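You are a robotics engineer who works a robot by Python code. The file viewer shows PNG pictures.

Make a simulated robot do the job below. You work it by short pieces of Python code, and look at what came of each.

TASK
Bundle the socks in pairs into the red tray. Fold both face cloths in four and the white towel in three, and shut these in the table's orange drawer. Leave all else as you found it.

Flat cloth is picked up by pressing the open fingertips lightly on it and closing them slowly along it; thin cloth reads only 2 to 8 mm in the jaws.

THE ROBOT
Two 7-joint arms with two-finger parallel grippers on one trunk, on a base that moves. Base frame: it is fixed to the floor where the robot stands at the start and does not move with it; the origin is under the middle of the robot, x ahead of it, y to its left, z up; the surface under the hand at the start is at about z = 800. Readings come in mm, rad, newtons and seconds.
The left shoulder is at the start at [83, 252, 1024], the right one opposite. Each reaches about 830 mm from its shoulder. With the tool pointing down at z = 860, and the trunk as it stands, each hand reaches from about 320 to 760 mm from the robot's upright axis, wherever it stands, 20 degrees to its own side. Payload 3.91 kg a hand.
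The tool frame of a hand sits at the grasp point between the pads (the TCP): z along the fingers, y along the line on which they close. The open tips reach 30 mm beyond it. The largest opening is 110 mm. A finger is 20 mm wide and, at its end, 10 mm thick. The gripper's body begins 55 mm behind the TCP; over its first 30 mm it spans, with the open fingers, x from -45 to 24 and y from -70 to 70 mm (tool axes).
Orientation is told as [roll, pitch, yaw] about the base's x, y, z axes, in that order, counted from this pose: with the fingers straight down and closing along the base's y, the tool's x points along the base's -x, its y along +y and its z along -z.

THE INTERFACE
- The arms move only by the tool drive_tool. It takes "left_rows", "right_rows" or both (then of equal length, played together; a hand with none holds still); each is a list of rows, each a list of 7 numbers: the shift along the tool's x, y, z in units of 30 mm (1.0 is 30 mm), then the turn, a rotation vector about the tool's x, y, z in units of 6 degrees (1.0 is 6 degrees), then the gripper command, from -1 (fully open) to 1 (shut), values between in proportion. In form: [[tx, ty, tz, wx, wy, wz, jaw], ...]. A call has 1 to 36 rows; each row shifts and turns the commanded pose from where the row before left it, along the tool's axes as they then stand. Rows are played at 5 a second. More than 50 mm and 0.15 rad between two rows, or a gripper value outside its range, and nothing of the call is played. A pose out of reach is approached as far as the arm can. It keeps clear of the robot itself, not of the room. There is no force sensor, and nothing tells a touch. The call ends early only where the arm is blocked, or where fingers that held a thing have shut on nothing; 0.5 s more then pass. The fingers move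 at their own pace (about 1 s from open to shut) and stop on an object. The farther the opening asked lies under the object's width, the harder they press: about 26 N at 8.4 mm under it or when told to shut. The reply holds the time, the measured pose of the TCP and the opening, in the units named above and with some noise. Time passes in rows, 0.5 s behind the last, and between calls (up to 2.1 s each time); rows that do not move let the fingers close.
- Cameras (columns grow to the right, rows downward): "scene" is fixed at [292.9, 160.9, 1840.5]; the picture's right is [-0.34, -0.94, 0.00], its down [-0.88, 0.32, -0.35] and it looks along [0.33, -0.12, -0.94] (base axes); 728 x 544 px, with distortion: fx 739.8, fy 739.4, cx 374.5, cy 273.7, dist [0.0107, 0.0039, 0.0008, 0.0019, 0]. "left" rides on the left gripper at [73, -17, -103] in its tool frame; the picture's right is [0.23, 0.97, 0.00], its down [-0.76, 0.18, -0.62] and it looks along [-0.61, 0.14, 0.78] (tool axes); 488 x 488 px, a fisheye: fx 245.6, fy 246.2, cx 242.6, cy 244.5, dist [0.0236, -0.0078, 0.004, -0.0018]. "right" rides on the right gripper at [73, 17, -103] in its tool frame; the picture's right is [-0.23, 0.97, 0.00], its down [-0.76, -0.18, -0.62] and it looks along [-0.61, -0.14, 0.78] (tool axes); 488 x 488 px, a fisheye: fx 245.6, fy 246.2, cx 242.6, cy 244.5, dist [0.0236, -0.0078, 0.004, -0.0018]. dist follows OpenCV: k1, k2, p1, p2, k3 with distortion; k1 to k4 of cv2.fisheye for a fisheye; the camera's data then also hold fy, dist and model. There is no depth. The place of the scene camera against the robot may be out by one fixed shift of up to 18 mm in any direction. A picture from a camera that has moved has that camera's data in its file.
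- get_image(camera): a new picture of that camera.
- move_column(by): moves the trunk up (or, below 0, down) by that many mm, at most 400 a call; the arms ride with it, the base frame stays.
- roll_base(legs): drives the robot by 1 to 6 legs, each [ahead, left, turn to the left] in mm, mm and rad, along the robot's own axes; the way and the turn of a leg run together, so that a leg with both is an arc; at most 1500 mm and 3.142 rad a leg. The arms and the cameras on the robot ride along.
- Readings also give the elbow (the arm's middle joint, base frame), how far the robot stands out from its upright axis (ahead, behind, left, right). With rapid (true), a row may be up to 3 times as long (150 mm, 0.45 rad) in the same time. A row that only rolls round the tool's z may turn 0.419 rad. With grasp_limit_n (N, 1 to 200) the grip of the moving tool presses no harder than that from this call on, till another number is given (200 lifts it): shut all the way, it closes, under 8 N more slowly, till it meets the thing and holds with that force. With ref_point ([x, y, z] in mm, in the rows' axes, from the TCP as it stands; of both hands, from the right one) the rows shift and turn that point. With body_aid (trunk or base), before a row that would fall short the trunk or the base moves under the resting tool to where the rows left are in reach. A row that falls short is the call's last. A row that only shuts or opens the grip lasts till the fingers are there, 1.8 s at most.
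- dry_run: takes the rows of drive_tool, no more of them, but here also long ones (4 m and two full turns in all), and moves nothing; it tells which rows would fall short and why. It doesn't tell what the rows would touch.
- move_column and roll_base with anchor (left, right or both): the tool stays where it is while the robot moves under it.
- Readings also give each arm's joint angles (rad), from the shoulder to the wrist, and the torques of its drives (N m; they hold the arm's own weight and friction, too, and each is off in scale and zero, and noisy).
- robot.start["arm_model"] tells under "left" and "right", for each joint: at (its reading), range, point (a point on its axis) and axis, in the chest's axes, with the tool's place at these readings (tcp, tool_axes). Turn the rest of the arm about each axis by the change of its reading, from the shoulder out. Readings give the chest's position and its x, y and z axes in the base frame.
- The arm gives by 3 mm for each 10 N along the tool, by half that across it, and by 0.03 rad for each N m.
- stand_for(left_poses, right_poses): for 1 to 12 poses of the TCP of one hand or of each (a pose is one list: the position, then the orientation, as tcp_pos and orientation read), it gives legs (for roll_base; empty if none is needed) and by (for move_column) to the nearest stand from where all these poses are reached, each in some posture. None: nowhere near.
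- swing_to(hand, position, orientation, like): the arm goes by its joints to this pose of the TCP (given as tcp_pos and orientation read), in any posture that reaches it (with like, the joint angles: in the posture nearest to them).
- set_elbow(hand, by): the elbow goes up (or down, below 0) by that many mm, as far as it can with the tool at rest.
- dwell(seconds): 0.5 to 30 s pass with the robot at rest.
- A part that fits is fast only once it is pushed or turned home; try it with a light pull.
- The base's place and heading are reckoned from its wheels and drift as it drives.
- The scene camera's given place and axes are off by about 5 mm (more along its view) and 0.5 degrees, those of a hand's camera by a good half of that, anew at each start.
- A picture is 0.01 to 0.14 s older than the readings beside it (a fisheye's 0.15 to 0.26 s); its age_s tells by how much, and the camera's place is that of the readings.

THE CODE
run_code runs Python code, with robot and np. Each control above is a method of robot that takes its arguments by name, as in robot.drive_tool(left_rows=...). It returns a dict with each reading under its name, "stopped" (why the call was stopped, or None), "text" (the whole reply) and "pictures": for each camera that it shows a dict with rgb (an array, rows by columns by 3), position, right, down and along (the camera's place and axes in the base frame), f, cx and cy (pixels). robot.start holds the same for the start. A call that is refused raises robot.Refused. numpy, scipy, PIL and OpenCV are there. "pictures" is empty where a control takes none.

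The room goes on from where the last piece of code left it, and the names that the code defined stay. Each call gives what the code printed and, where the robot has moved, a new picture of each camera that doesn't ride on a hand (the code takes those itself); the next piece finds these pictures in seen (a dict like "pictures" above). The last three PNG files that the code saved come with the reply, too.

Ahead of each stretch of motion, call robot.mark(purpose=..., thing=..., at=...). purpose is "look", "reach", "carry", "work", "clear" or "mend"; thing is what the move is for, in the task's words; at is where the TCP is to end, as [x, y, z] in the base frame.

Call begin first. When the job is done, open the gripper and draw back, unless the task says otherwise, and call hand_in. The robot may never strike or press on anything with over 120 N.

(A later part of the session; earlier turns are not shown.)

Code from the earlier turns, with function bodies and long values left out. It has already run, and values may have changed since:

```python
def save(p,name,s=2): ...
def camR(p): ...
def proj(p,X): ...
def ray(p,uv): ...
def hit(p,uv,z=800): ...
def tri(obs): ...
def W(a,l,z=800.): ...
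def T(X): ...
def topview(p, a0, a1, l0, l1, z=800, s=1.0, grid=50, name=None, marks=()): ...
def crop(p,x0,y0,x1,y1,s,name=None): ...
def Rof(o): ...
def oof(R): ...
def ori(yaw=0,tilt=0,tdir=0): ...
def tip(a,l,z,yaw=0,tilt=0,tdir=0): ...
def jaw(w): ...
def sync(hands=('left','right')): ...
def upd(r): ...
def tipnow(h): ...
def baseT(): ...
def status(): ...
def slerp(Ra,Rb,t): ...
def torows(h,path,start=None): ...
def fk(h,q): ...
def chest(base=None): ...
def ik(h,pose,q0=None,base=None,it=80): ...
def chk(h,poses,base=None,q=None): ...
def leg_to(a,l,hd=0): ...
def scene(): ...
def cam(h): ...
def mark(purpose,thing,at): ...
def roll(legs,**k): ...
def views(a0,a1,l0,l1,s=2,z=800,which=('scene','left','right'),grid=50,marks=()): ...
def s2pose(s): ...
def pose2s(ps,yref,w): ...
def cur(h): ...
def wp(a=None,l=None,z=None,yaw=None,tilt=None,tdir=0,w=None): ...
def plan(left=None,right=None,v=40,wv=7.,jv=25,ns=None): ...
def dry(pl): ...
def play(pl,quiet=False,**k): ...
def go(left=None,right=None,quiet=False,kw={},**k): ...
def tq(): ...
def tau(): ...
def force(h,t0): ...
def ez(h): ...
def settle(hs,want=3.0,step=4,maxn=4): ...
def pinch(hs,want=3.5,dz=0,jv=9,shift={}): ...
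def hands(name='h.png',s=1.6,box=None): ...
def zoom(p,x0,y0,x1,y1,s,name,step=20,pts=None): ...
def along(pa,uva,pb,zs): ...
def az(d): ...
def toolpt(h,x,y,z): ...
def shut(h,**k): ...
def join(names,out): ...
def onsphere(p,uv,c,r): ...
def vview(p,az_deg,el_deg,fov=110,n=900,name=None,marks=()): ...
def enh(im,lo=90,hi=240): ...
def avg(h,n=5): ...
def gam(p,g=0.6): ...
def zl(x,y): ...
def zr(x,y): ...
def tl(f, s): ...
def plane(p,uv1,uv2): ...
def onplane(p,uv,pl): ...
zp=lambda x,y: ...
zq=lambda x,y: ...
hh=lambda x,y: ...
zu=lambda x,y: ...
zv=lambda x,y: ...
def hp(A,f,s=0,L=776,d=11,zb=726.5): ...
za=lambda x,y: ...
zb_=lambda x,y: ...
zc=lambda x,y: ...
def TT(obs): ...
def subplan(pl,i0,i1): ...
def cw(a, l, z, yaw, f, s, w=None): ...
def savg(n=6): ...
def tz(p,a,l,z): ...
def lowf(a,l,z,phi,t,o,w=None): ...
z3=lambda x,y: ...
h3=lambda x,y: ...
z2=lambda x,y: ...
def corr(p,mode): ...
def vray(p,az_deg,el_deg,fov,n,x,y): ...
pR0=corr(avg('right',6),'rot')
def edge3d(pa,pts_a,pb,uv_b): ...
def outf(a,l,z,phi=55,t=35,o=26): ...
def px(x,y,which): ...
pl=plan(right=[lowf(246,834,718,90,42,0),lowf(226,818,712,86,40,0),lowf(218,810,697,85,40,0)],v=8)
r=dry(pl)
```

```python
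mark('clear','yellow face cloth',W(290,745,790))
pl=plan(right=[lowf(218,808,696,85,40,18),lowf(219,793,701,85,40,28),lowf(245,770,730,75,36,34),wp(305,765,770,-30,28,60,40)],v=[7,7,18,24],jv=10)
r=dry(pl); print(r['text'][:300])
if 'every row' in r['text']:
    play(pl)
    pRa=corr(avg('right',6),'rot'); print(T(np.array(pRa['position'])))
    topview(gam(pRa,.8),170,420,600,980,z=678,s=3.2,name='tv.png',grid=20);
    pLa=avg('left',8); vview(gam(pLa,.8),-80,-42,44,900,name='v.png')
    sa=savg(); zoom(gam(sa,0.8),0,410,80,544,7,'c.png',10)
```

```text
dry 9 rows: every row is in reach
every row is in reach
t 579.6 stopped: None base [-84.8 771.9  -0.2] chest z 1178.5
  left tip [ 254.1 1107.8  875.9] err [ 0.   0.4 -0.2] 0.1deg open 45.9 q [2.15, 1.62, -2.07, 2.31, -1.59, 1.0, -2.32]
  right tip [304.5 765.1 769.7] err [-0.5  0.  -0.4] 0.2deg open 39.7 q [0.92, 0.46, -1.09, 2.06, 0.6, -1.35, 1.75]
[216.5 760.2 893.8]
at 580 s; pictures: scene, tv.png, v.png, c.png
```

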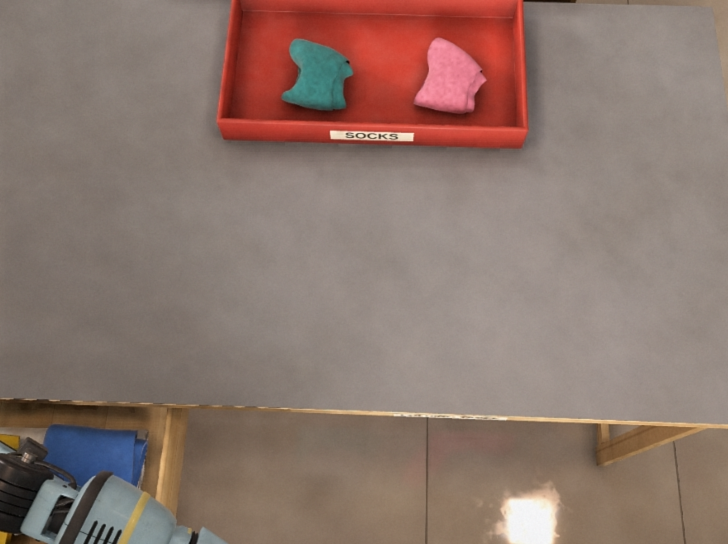

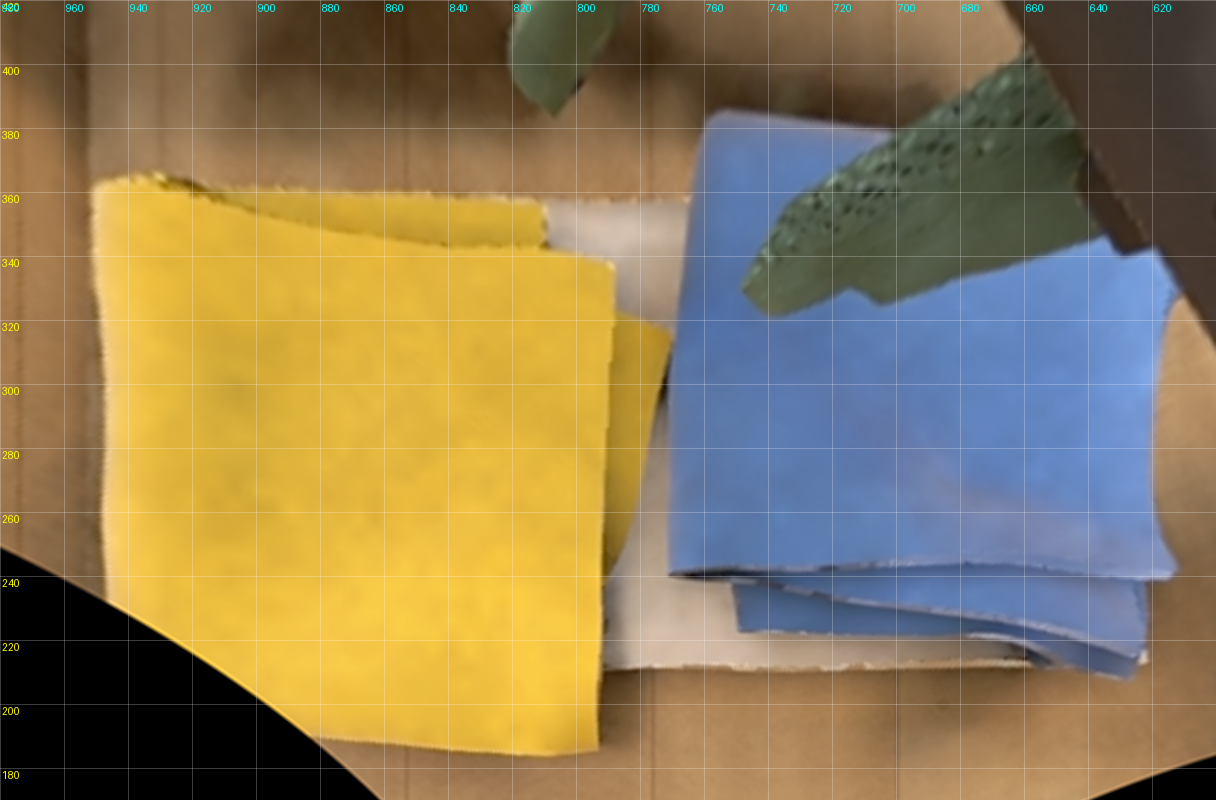

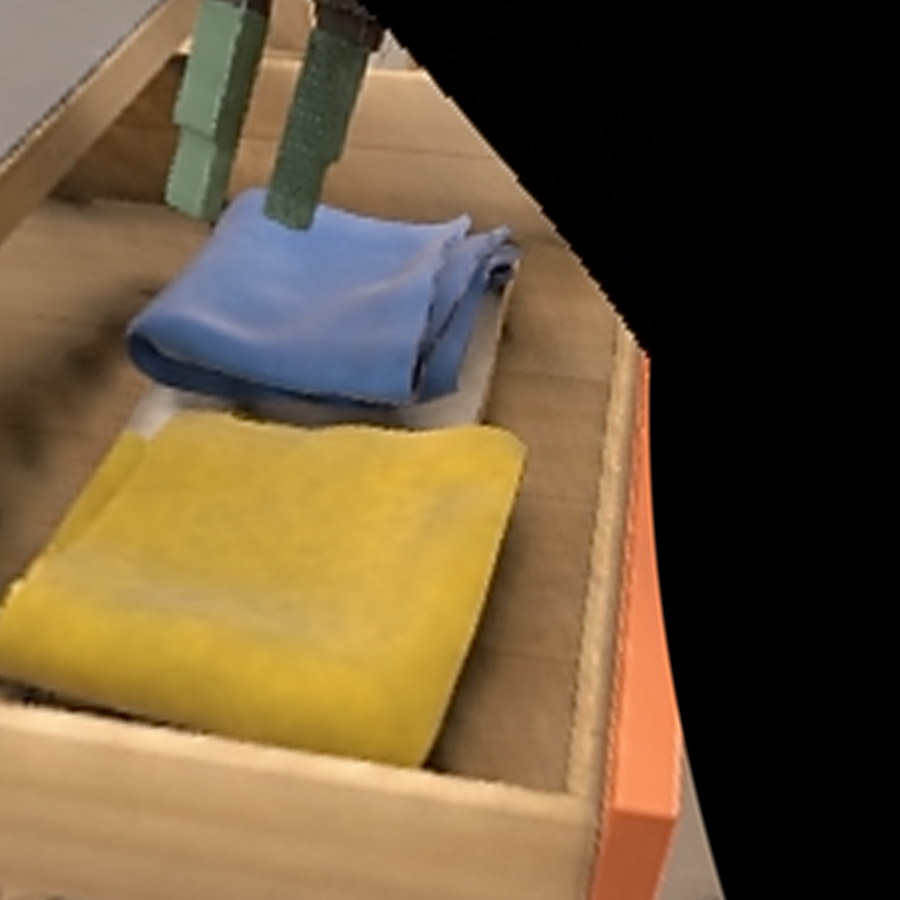

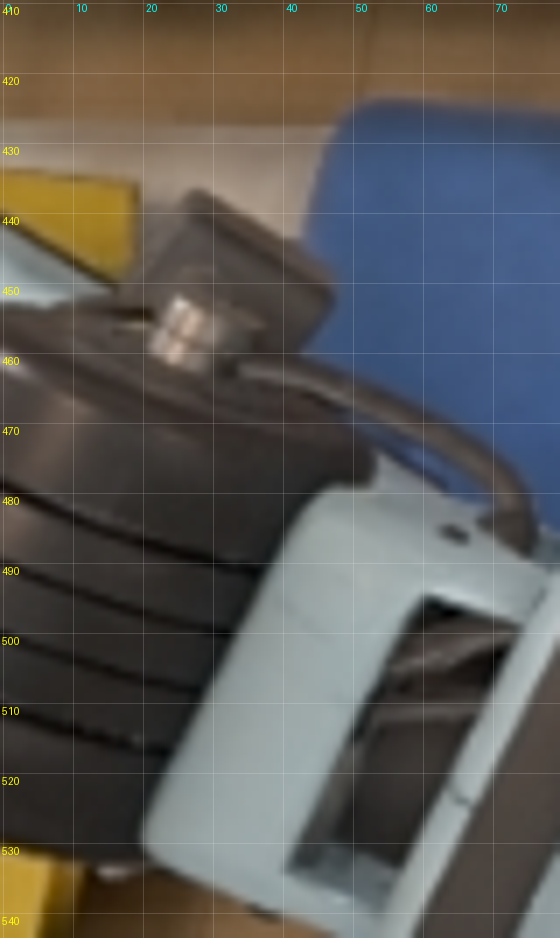

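```python
pl=plan(right=[lowf(255,765,725,78,36,34),lowf(232,774,694,88,38,32)],v=[22,14])
r=dry(pl); print(r['text'][:300])
if 'every row' in r['text']:
    mark('mend','yellow face cloth',W(262,790,712))
    play(pl)
    pRb=corr(avg('right',8),'rot'); print(T(np.array(pRb['position'])))
    topview(gam(pRb,.7),170,380,730,880,z=675,s=5,name='a.png',grid=10);topview(gam(pRa,.7),170,380,730,880,z=675,s=5,name='b.png',grid=10); join(['a.png','b.png'],'tv.png')
    crop(gam(pRb,.7),130,90,330,300,4.8).rotate(180).save('z.png')
```

```text
dry 6 rows: every row is in reach
every row is in reach
t 581.1 stopped: None base [-84.8 771.9  -0.2] chest z 1178.5
  left tip [ 254.2 1107.8  876. ] err [ 0.1  0.5 -0.1] 0.1deg open 45.9 q [2.15, 1.62, -2.07, 2.31, -1.59, 1.0, -2.32]
  right tip [232.6 786.5 703.2] err [-0.  -0.1 -0.6] 0.3deg open 32.7 q [0.86, 0.56, -1.25, 1.94, 0.83, -0.92, 1.19]
[155.4 720.8 817.1]
at 581 s; pictures: scene, tv.png, z.png
```

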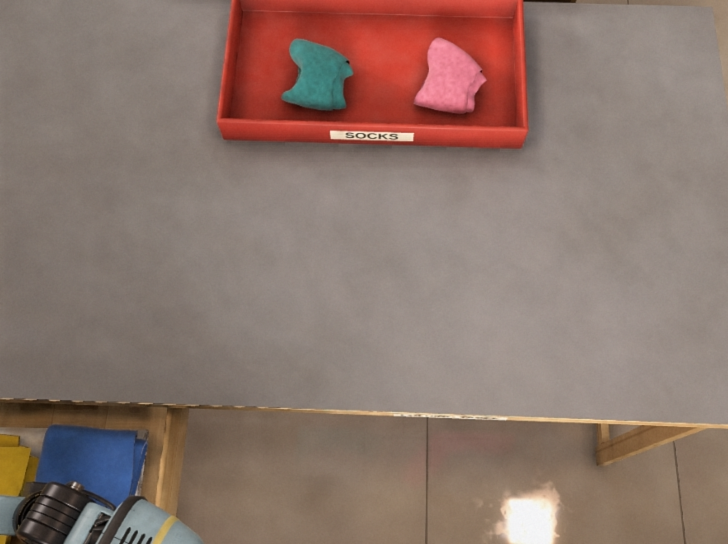

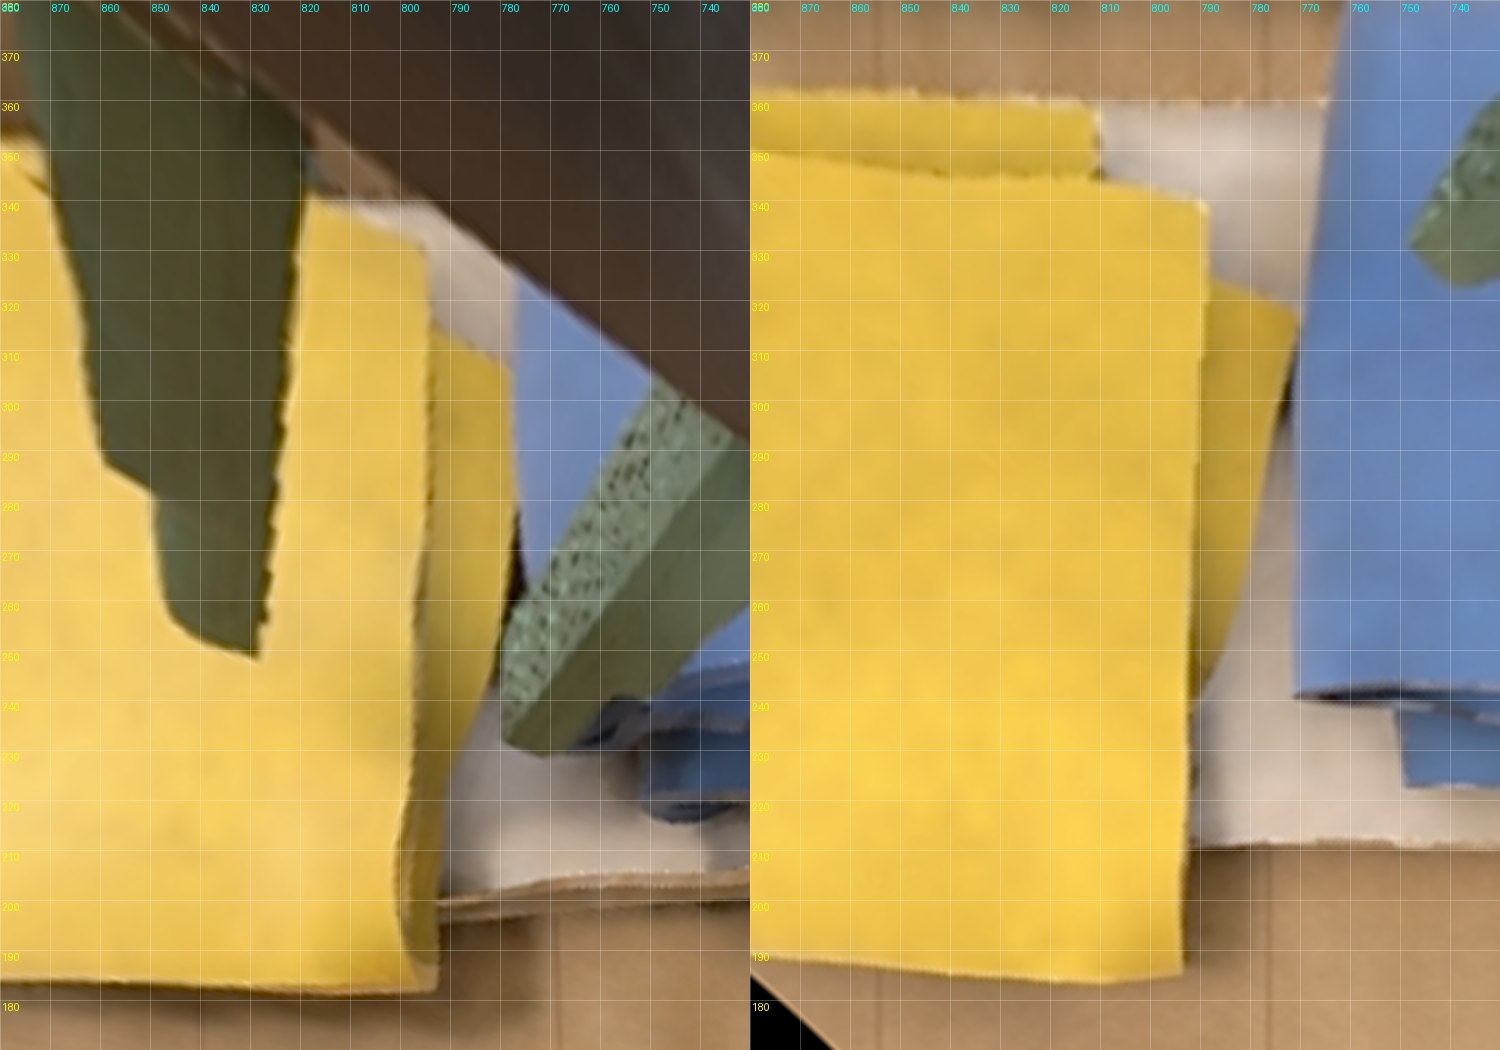

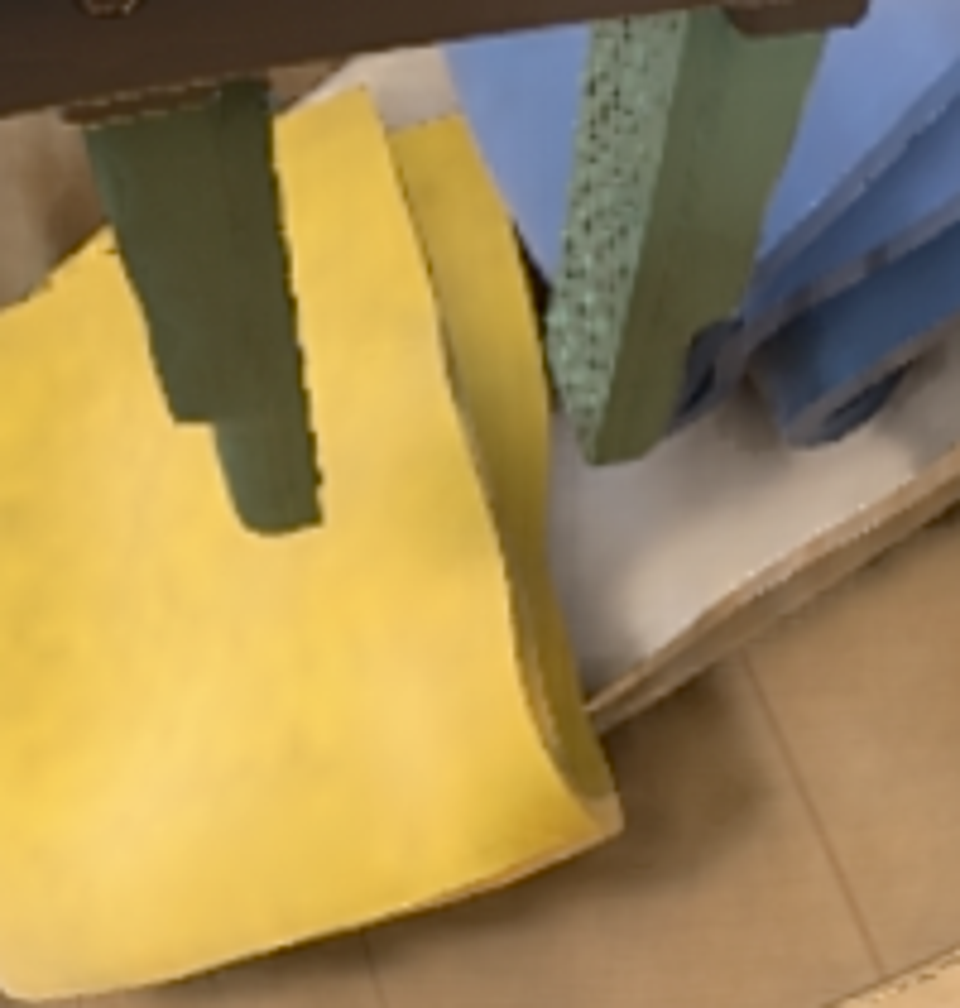

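```python
def tvpx(p,a,l,z=675): return tuple(tz(p,a,l,z))
def A_(x,y): return tvpx(pRb,380-y/5,880-x/5)
def B_(x,y): return tvpx(pRa,380-y/5,880-(x-750)/5)
print('top corner',TT([(pRb,A_(428,247)),(pRa,B_(1209,203))]))
print('2nd corner',TT([(pRb,A_(510,368)),(pRa,B_(1298,310))]))
print('crease end',TT([(pRb,A_(435,988)),(pRa,B_(1185,975))]))
top_a=[B_(1208,260),B_(1198,450),B_(1191,650),B_(1188,820),B_(1184,950)]
sec_a=[B_(1296,320),B_(1275,420),B_(1250,540),B_(1222,650),B_(1196,705),B_(1192,790)]
for xy in [(432,400),(425,540),(415,680),(405,800),(396,880)]: print('top',edge3d(pRa,top_a,pRb,A_(*xy)))
for xy in [(516,470),(510,570),(497,660),(478,715),(452,775),(440,850)]: print('2nd',edge3d(pRa,sec_a,pRb,A_(*xy)))
print('blue crease end',TT([(pRb,A_(757-150,740)),(pRa,B_(1296,694))]))
print('blue low loop',TT([(pRb,A_(642,800)),(pRa,B_(1404,785))]))
```

```text
top corner (array([338.7, 792.7, 671.2]), [4.8, 4.8])
2nd corner (array([317.2, 775.8, 668.9]), [6.1, 6.1])
crease end (array([183.8, 794.2, 671.2]), [0.9, 0.9])
top (array([290.8, 789. , 684. ]), np.float64(0.09))
top (array([263.8, 789.8, 685. ]), np.float64(0.09))
top (array([235.9, 790. , 688. ]), np.float64(0.01))
top (array([212.7, 790.2, 691. ]), np.float64(0.12))
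top (array([197.5, 790.1, 694. ]), np.float64(0.03))
2nd (array([286.5, 777. , 674.5]), np.float64(0.03))
2nd (array([272.2, 781.2, 667. ]), np.float64(0.06))
2nd (array([256.1, 785.9, 662.5]), np.float64(0.1))
2nd (array([245. , 790.7, 661. ]), np.float64(0.09))
2nd (array([227.5, 792. , 670. ]), np.float64(0.02))
2nd (array([211.9, 794.5, 670. ]), np.float64(2.67))
blue crease end (array([246. , 769.2, 646.3]), [3.3, 3.3])
blue low loop (array([222.1, 750.6, 672.6]), [1.8, 1.8])
at 581 s; pictures: none, as the robot has not moved
```

```python
pl=plan(right=[outf(262,800,722,75,36,26),outf(312,880,712,55,35,20),outf(320,896,698,55,35,20),outf(320,896,683.5,55,35,20)],v=[20,26,14,6])
r=dry(pl); print(r['text'][:400])
if 'every row' in r['text']:
    mark('mend','yellow face cloth',W(325,920,720))
    play(pl)
    pRc=corr(avg('right',6),'rot'); print(T(np.array(pRc['position'])))
    crop(gam(pRc,.8),60,60,360,320,3.8).rotate(180).save('z.png')
    pLc=avg('left',8); vview(gam(pLc,.8),-76,-42,50,900,name='v.png')
```

```text
dry 11 rows: every row is in reach
every row is in reach
t 583.6 stopped: None base [-84.8 771.9  -0.2] chest z 1178.0
  left tip [ 254.2 1107.8  876. ] err [ 0.1  0.5 -0.1] 0.1deg open 45.9 q [2.15, 1.62, -2.06, 2.31, -1.59, 1.0, -2.32]
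  right tip [328.8 909.7 695.1] err [-0.5  0.2  0.2] 0.3deg open 20.5 q [0.83, 0.06, -1.15, 1.55, 0.29, -1.07, 1.78]
[232.6 900.  813.2]
at 584 s; pictures: scene, z.png, v.png
```

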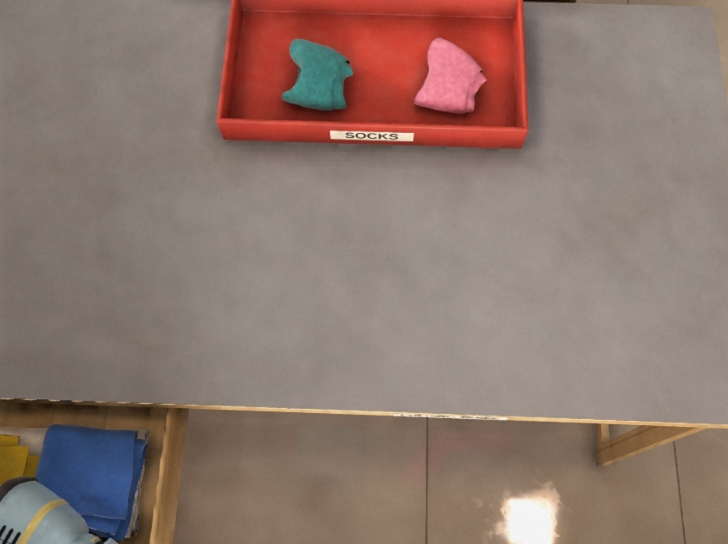

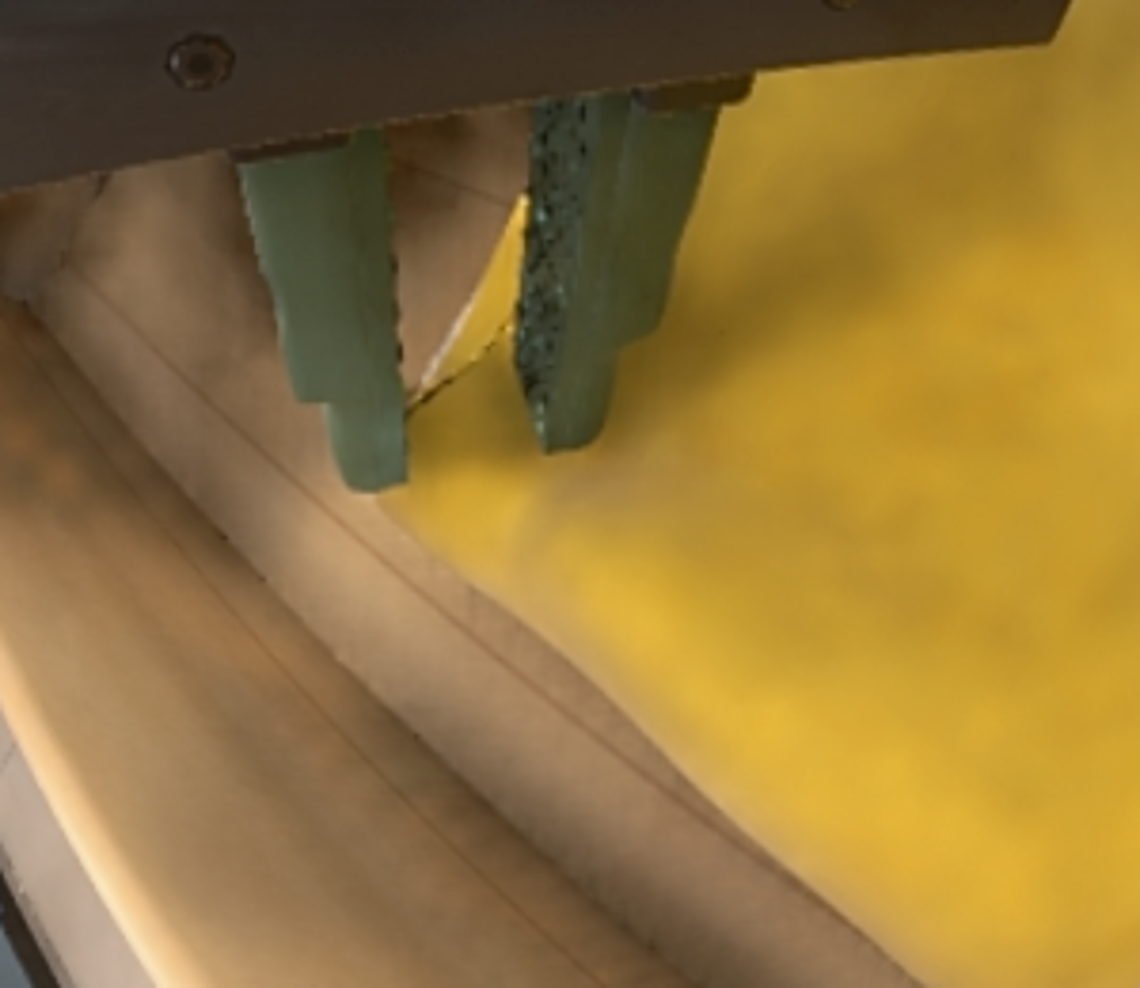

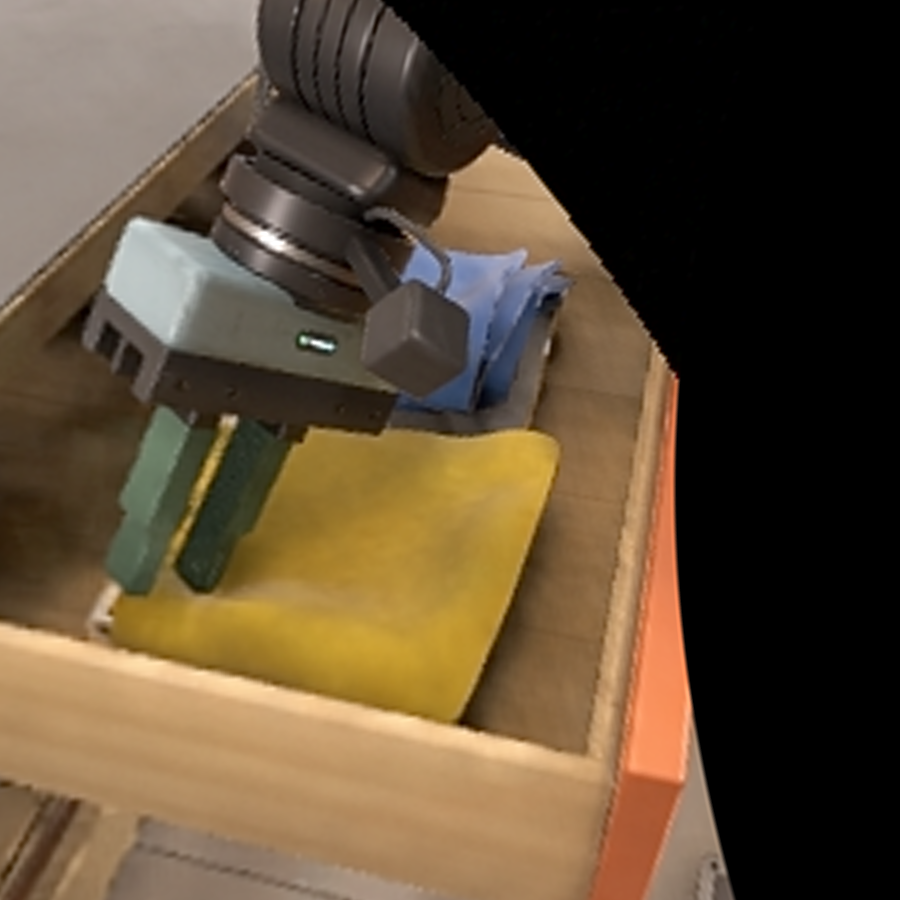

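```python
sb=savg()
pl=plan(right=[outf(322,906,682.5,55,35,20),outf(325,918,682.5,55,35,20)],v=4)
r=dry(pl); print(r['text'][:400])
if 'every row' in r['text']:
    play(pl)
    pRc=corr(avg('right',6),'rot'); print(T(np.array(pRc['position'])))
    crop(gam(pRc,.8),60,60,360,320,3.8).rotate(180).save('z.png')
    sc=savg(); zoom(gam(sb,0.8),0,410,80,544,7,'a.png',10); zoom(gam(sc,0.8),0,410,80,544,7,'b.png',10); join(['a.png','b.png'],'c.png')
```

```text
dry 6 rows: every row is in reach
every row is in reach
t 585.4 stopped: None base [-84.8 771.9  -0.2] chest z 1178.0
  left tip [ 254.2 1107.7  875.9] err [ 0.1  0.4 -0.2] 0.1deg open 45.9 q [2.15, 1.62, -2.06, 2.31, -1.59, 1.0, -2.32]
  right tip [333.9 931.1 694.2] err [-0.4 -0.4  0.3] 0.3deg open 20.8 q [0.86, -0.0, -1.16, 1.47, 0.29, -1.06, 1.79]
[237.6 921.6 812.2]
at 586 s; pictures: scene, z.png, c.png
```

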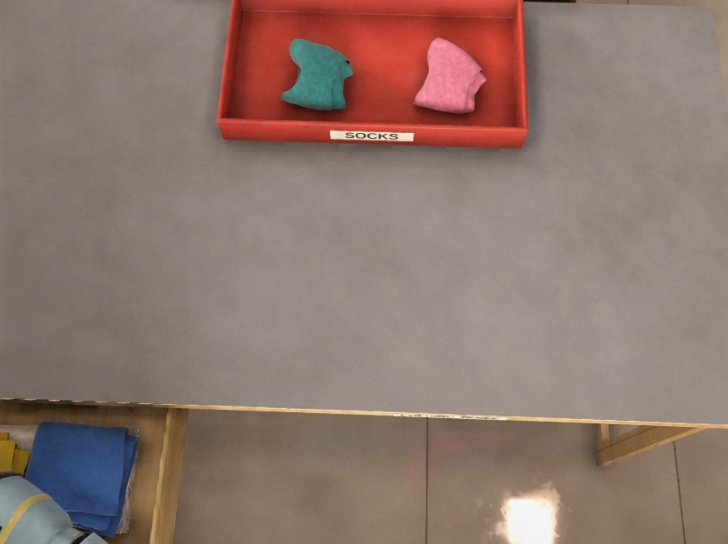

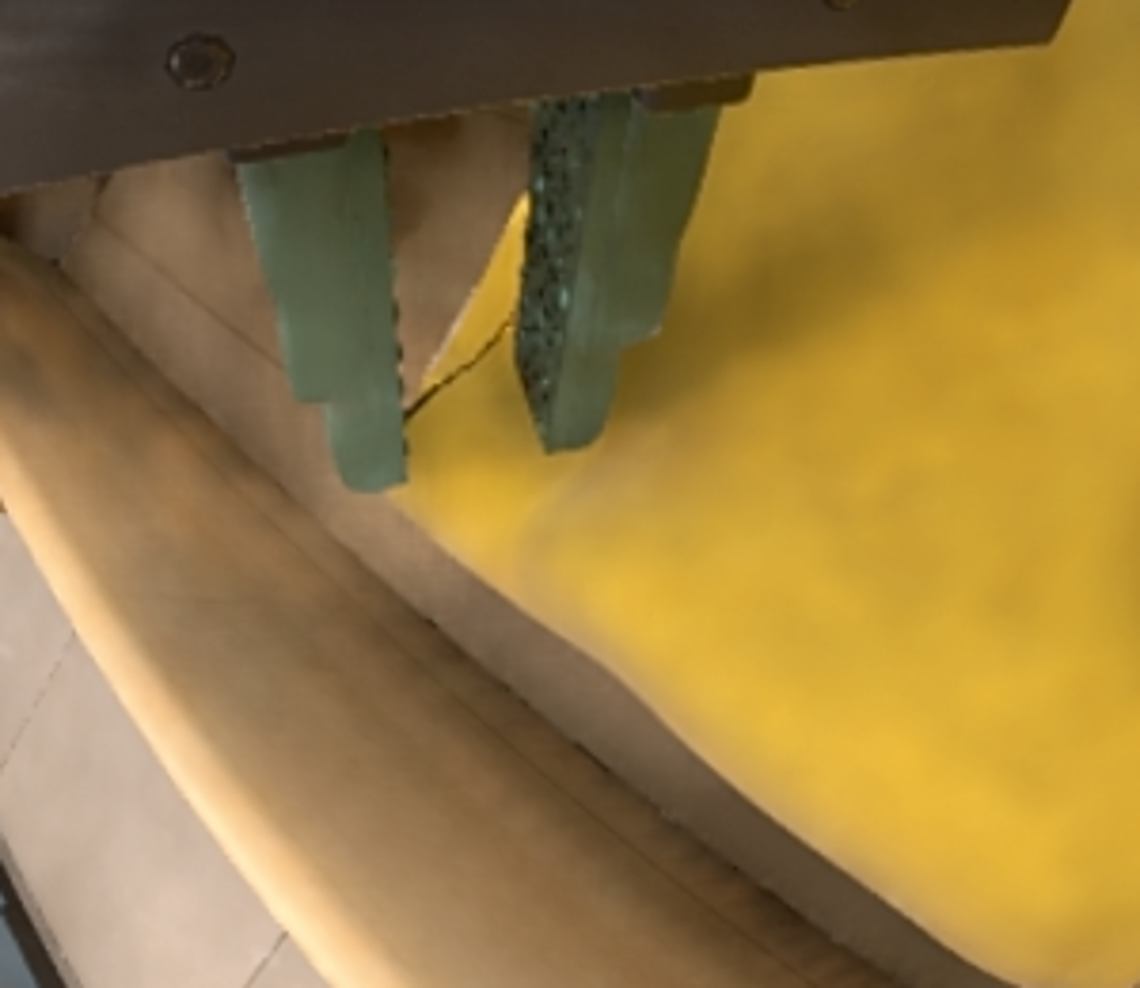

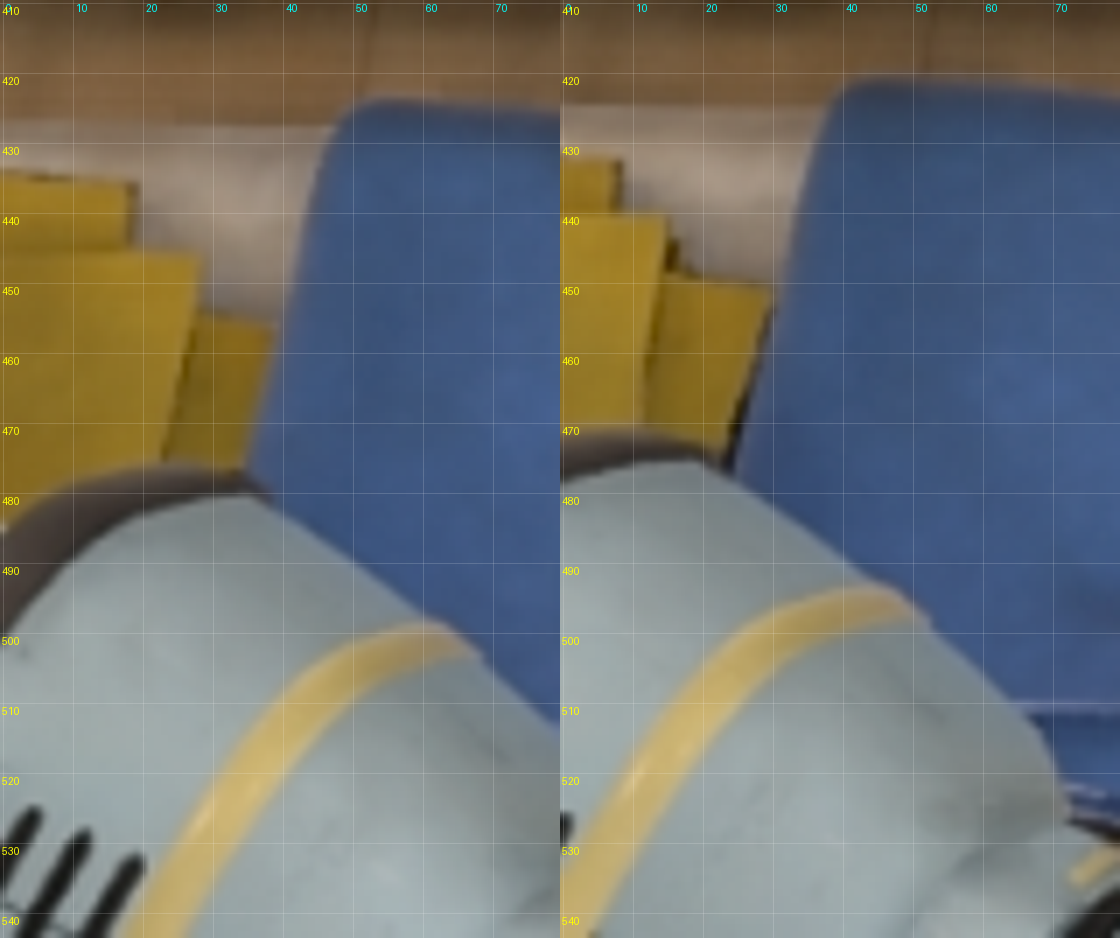

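```python
pl=plan(right=[outf(322,900,682.5,55,35,20),outf(321,896,688.5,55,35,20),outf(325,917,688.5,55,35,20)],v=[5,4,4])
r=dry(pl); print(r['text'][:400])
if 'every row' in r['text']:
    play(pl)
    pRc=corr(avg('right',6),'rot'); print(T(np.array(pRc['position'])))
    crop(gam(pRc,.8),60,60,360,320,3.8).rotate(180).save('z.png')
    sd=savg(); zoom(gam(sb,0.8),0,410,80,544,7,'a.png',10); zoom(gam(sd,0.8),0,410,80,544,7,'b.png',10); join(['a.png','b.png'],'c.png')
```

```text
dry 11 rows: every row is in reach
every row is in reach
t 588.0 stopped: None base [-84.8 771.9  -0.2] chest z 1177.6
  left tip [ 254.3 1107.7  876. ] err [ 0.2  0.3 -0.1] 0.1deg open 45.9 q [2.15, 1.62, -2.06, 2.32, -1.59, 1.01, -2.32]
  right tip [333.9 929.7 699.5] err [-0.4 -0.8 -0.4] 0.3deg open 20.8 q [0.87, 0.0, -1.16, 1.49, 0.29, -1.07, 1.8]
[237.8 920.2 817.1]
at 588 s; pictures: scene, z.png, c.png
```

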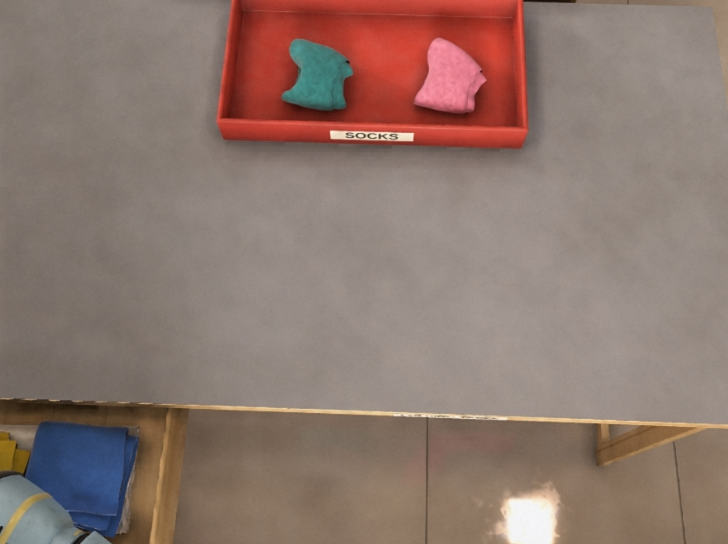

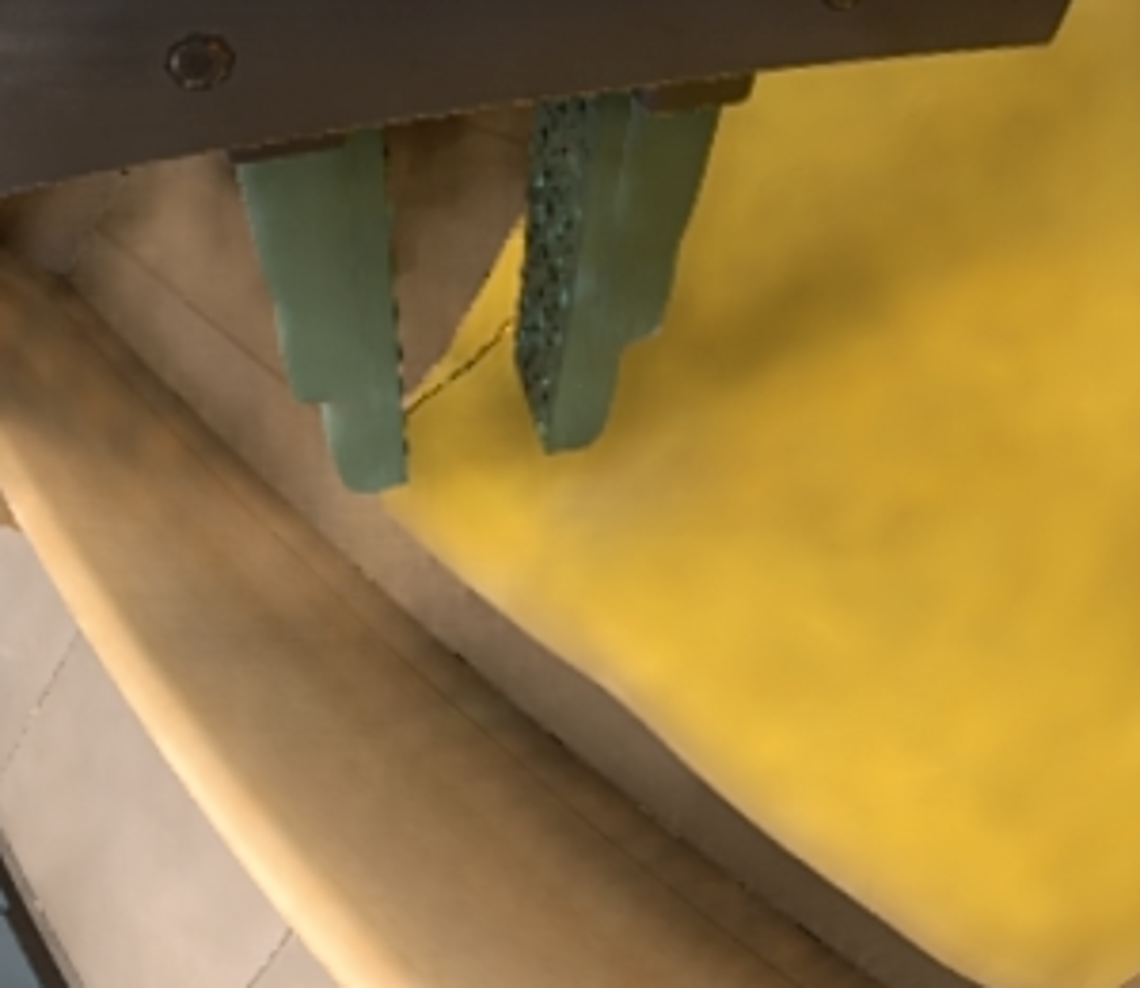

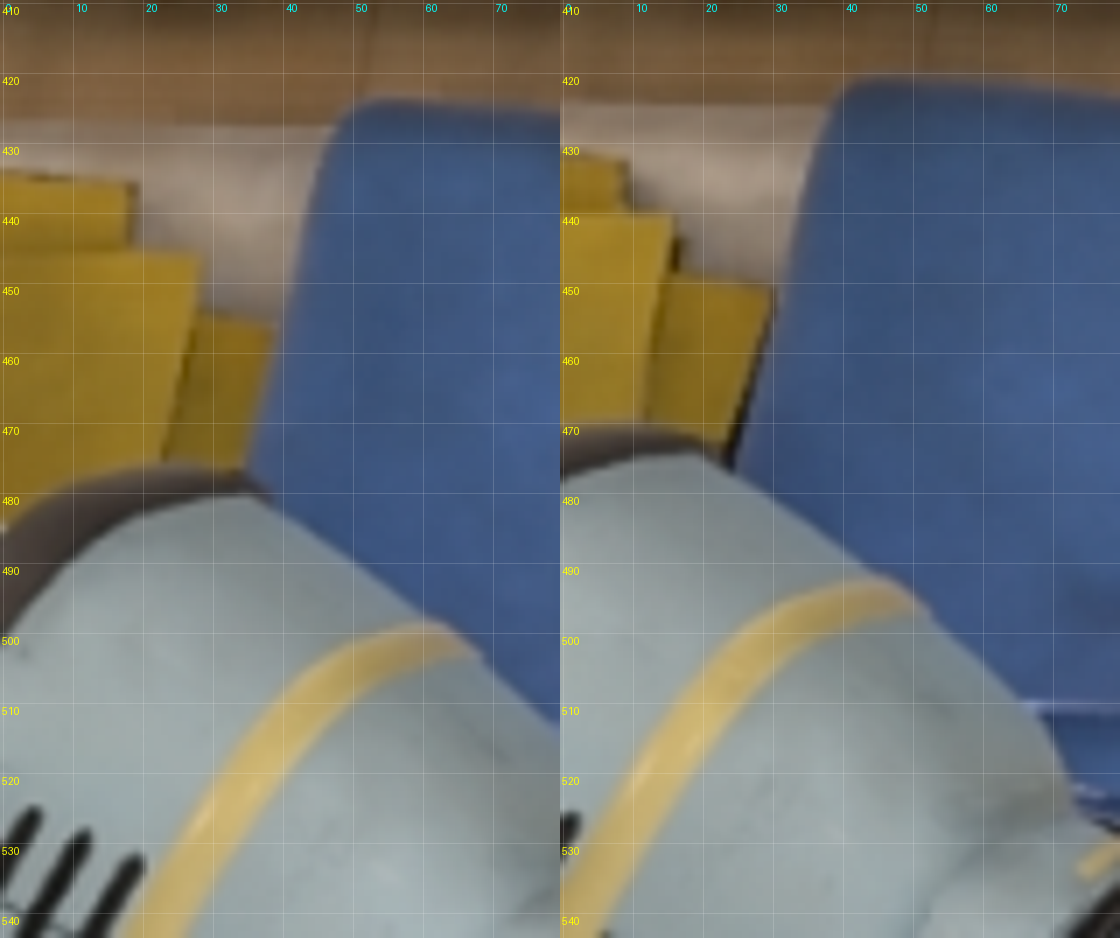

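```python
mark('clear','yellow face cloth',W(270,790,850))
pl=plan(right=[outf(321,910,706,55,35,20),wp(305,870,765,-15,24,55,20),wp(270,800,820,30,8,30,20)],v=[10,28,30],wv=8)
r=dry(pl); print(r['text'][:400])
if 'every row' in r['text']:
    play(pl)
    pRe=corr(avg('right',6),'rot'); print(T(np.array(pRe['position'])))
    topview(gam(pRe,.8),80,430,540,1000,z=680,s=2.6,name='tv.png',grid=20);
    pLe=avg('left',8); vview(gam(pLe,.8),-82,-42,50,900,name='v.png')
    topview(gam(pR0,.8),40,220,560,900,z=719,s=3,name='h.png',grid=20);
```

```text
dry 14 rows: every row is in reach
every row is in reach
t 591.3 stopped: None base [-84.8 771.9  -0.2] chest z 1178.0
  left tip [ 254.4 1107.8  876.1] err [0.3 0.4 0. ] 0.1deg open 45.9 q [2.15, 1.62, -2.06, 2.31, -1.59, 1.0, -2.32]
  right tip [270.5 799.9 819.8] err [ 0.4 -0.  -0.2] 0.1deg open 20.8 q [1.32, 0.2, -1.38, 1.98, 0.85, -1.78, 1.07]
[182.  768.8 939.7]
at 591 s; pictures: scene, tv.png, v.png, h.png
```

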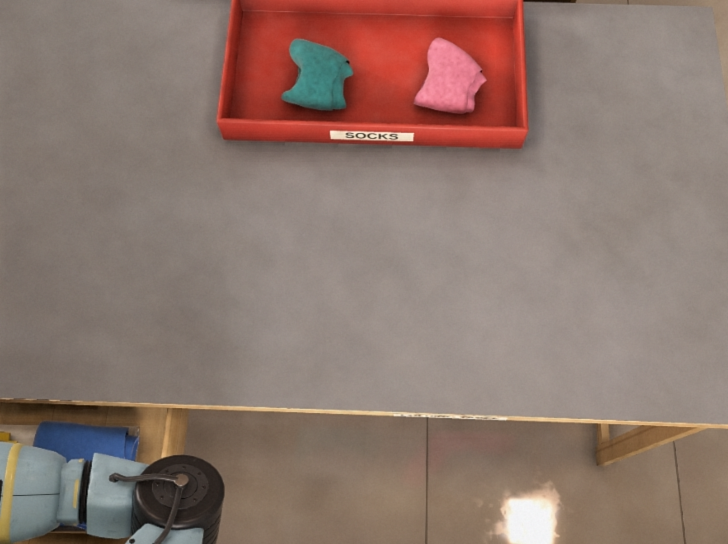

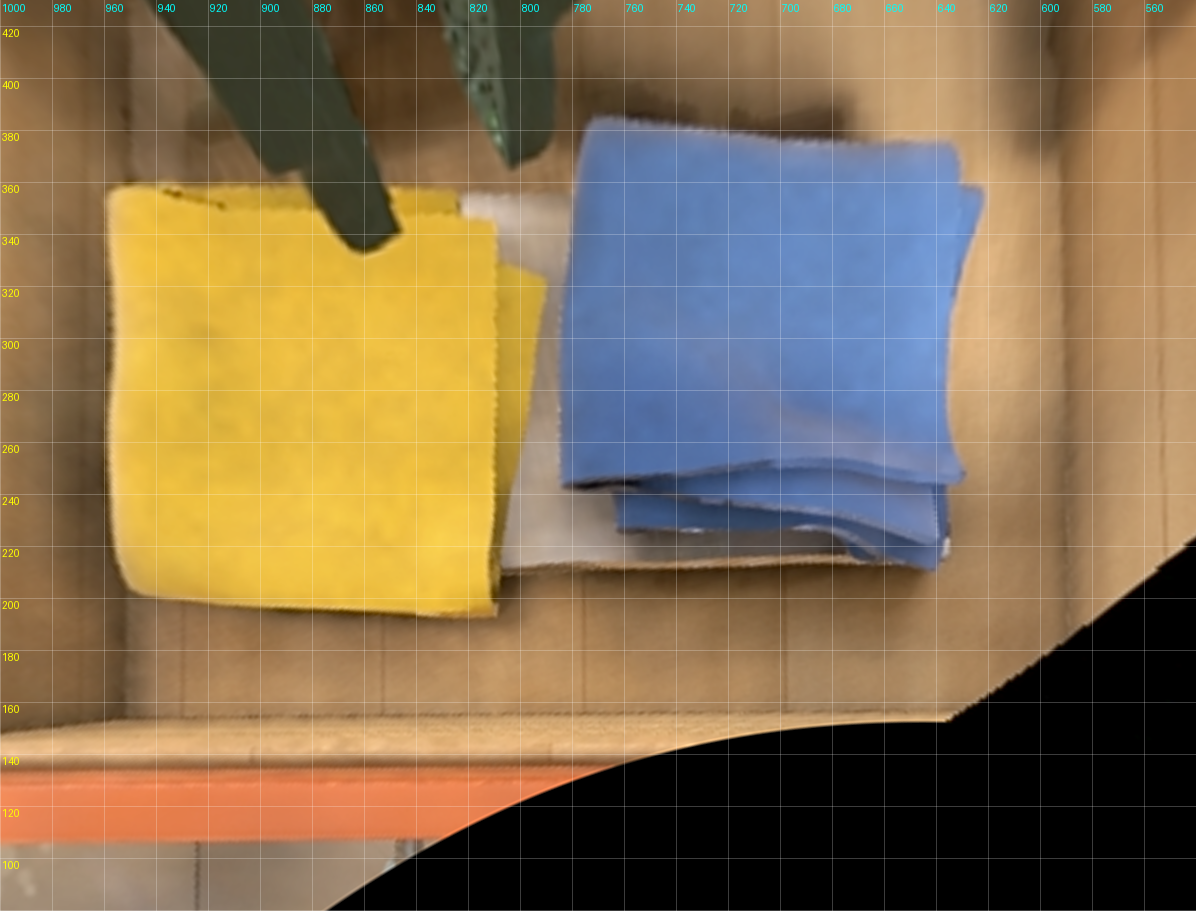

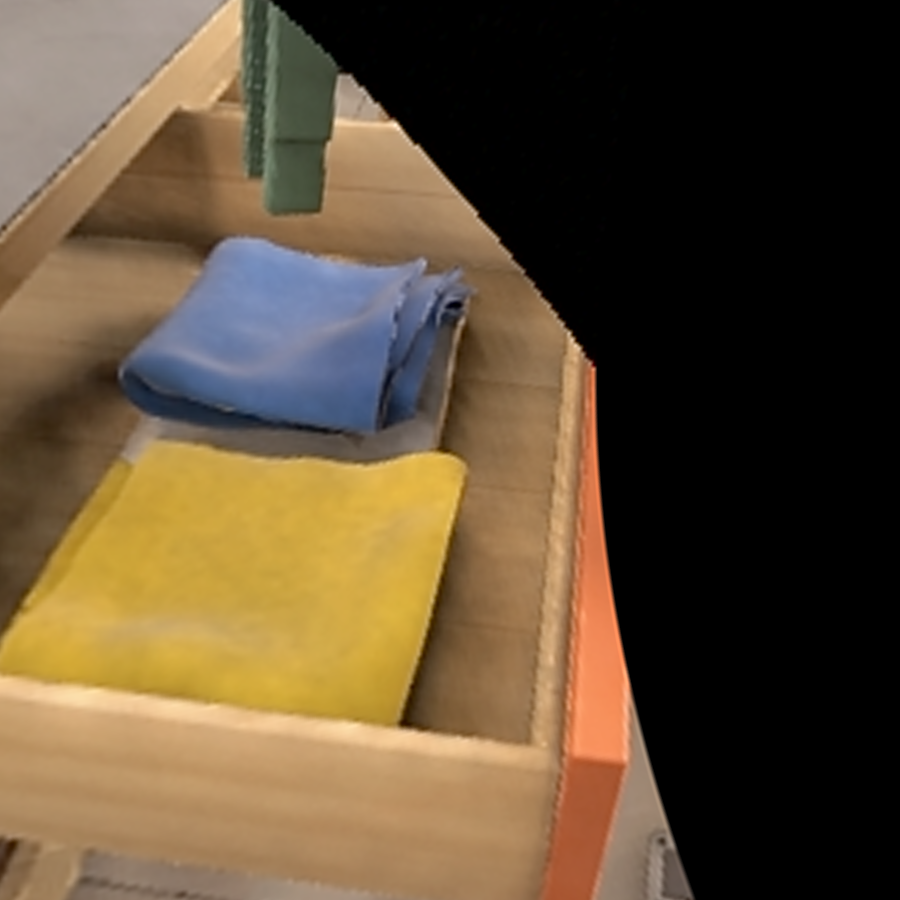

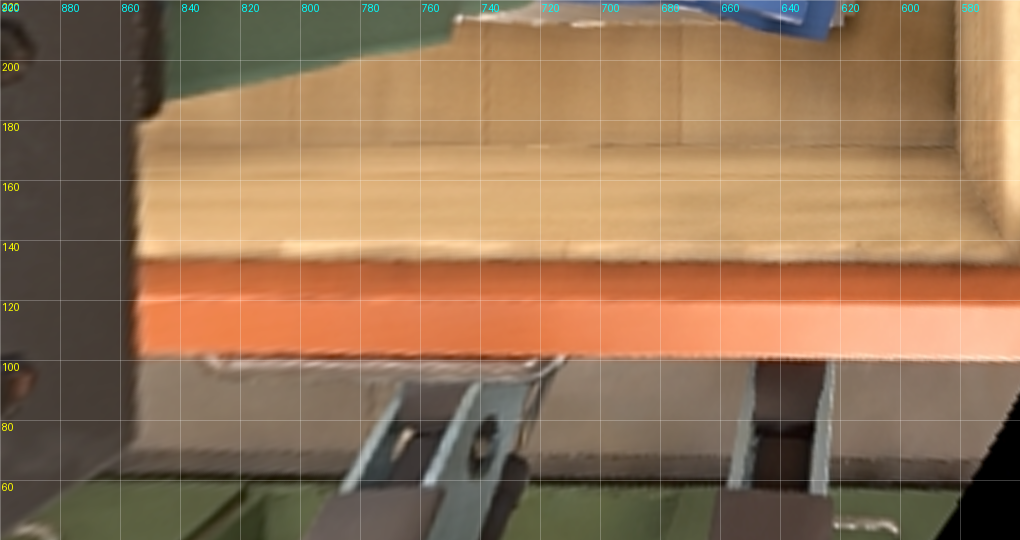

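```python
def pp(A,f,z=722,L=660,w=0): return wp(A,L,z,90,f,0,w)
way=[wp(190,705,818,72,6,10,8),pp(112,10,790),pp(104,17,745),pp(110,20),pp(135,21),pp(180,24),pp(240,30),pp(320,39),pp(378,45)]
pl=plan(right=way,v=[30,26,16,10,12,18,22,22,14],wv=7)
r=dry(pl); print(r['text'][:1500]); print(len(pl['right']['rows']))
```

```text
dry 30 rows: right hand would fall short: row 9, 10 (row 9: joint 4 at its end (1 is at the shoulder); short by 28.0 mm and 0.087 rad; another posture of the arm reaches the last pose; with body_aid the robot looks for a place from which the rows are in reach)
right hand would fall short: row 9, 10 (row 9: joint 4 at its end (1 is at the shoulder); short by 28.0 mm and 0.087 rad; another posture of the arm reaches the last pose; with body_aid the robot looks for a place from which the rows are in reach)
30
at 591 s; pictures: scene
```

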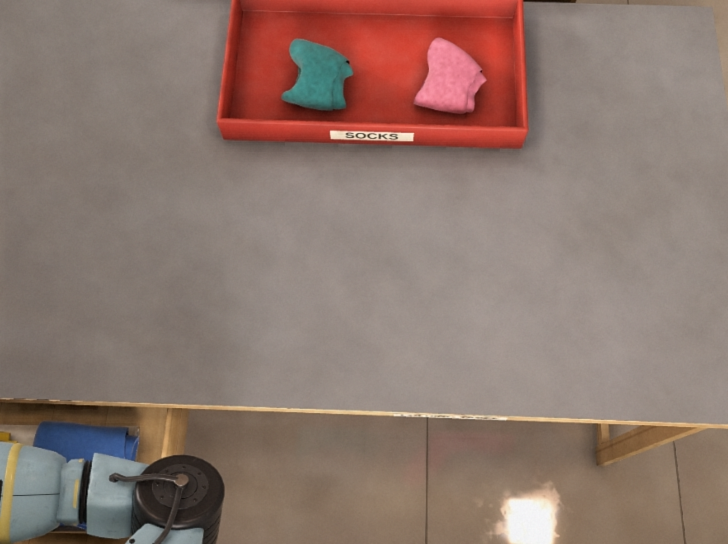

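```python
def pp(A,f,z=722,L=684,w=0): return wp(A,L,z,90,f,0,w)
for L_,f0,f1,f2 in [(684,-2,8,16),(684,-8,2,14),(660,-8,2,14)]:
    way=[wp(190,725,806,72,0,0,8),pp(116,f0,778,L_),pp(105,f1,745,L_),pp(110,f2,724,L_),pp(135,f2+4,722,L_),pp(180,24,722,L_),pp(240,30,722,L_),pp(320,39,722,L_),pp(378,45,722,L_)]
    pl=plan(right=way,v=[30,26,16,10,12,18,22,22,14],wv=7)
    r=dry(pl); print(L_,f0,f1,f2,len(pl['right']['rows']))
    if 'every row' in r['text']: break
ss=pl['right']['ss']; print(np.round(ss[:16],1))
```

```text
dry 29 rows: every row is in reach
684 -2 8 16 29
[[260.4 790.5 818.4  35.4   6.    3.4  18.5]
 [249.5 779.2 816.8  42.    4.9   2.6  16.8]
 [237.3 766.8 814.9  49.3   3.6   1.8  14.8]
 [224.  753.7 812.7  56.8   2.3   0.9  12.8]
 [209.5 740.5 810.1  64.    1.1   0.3  10.7]
 [193.9 727.9 806.9  70.6   0.2   0.    8.5]
 [174.3 714.4 802.2  76.9  -0.6   0.    6. ]
 [148.4 699.  794.7  83.7  -1.3   0.    3. ]
 [125.4 687.1 785.3  88.7  -1.9   0.    0.6]
 [113.9 684.  774.7  90.   -1.7   0.    0. ]
 [107.8 684.  760.1  90.    2.4   0.    0. ]
 [105.  684.  745.9  90.    7.7   0.    0. ]
 [106.  684.  734.   90.   11.6   0.    0. ]
 [108.8 684.  725.1  90.   15.1   0.    0. ]
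 [115.8 684.  722.9  90.   17.6   0.    0. ]
 [130.6 684.  722.1  90.   19.5   0.    0. ]]
at 591 s; pictures: scene
```

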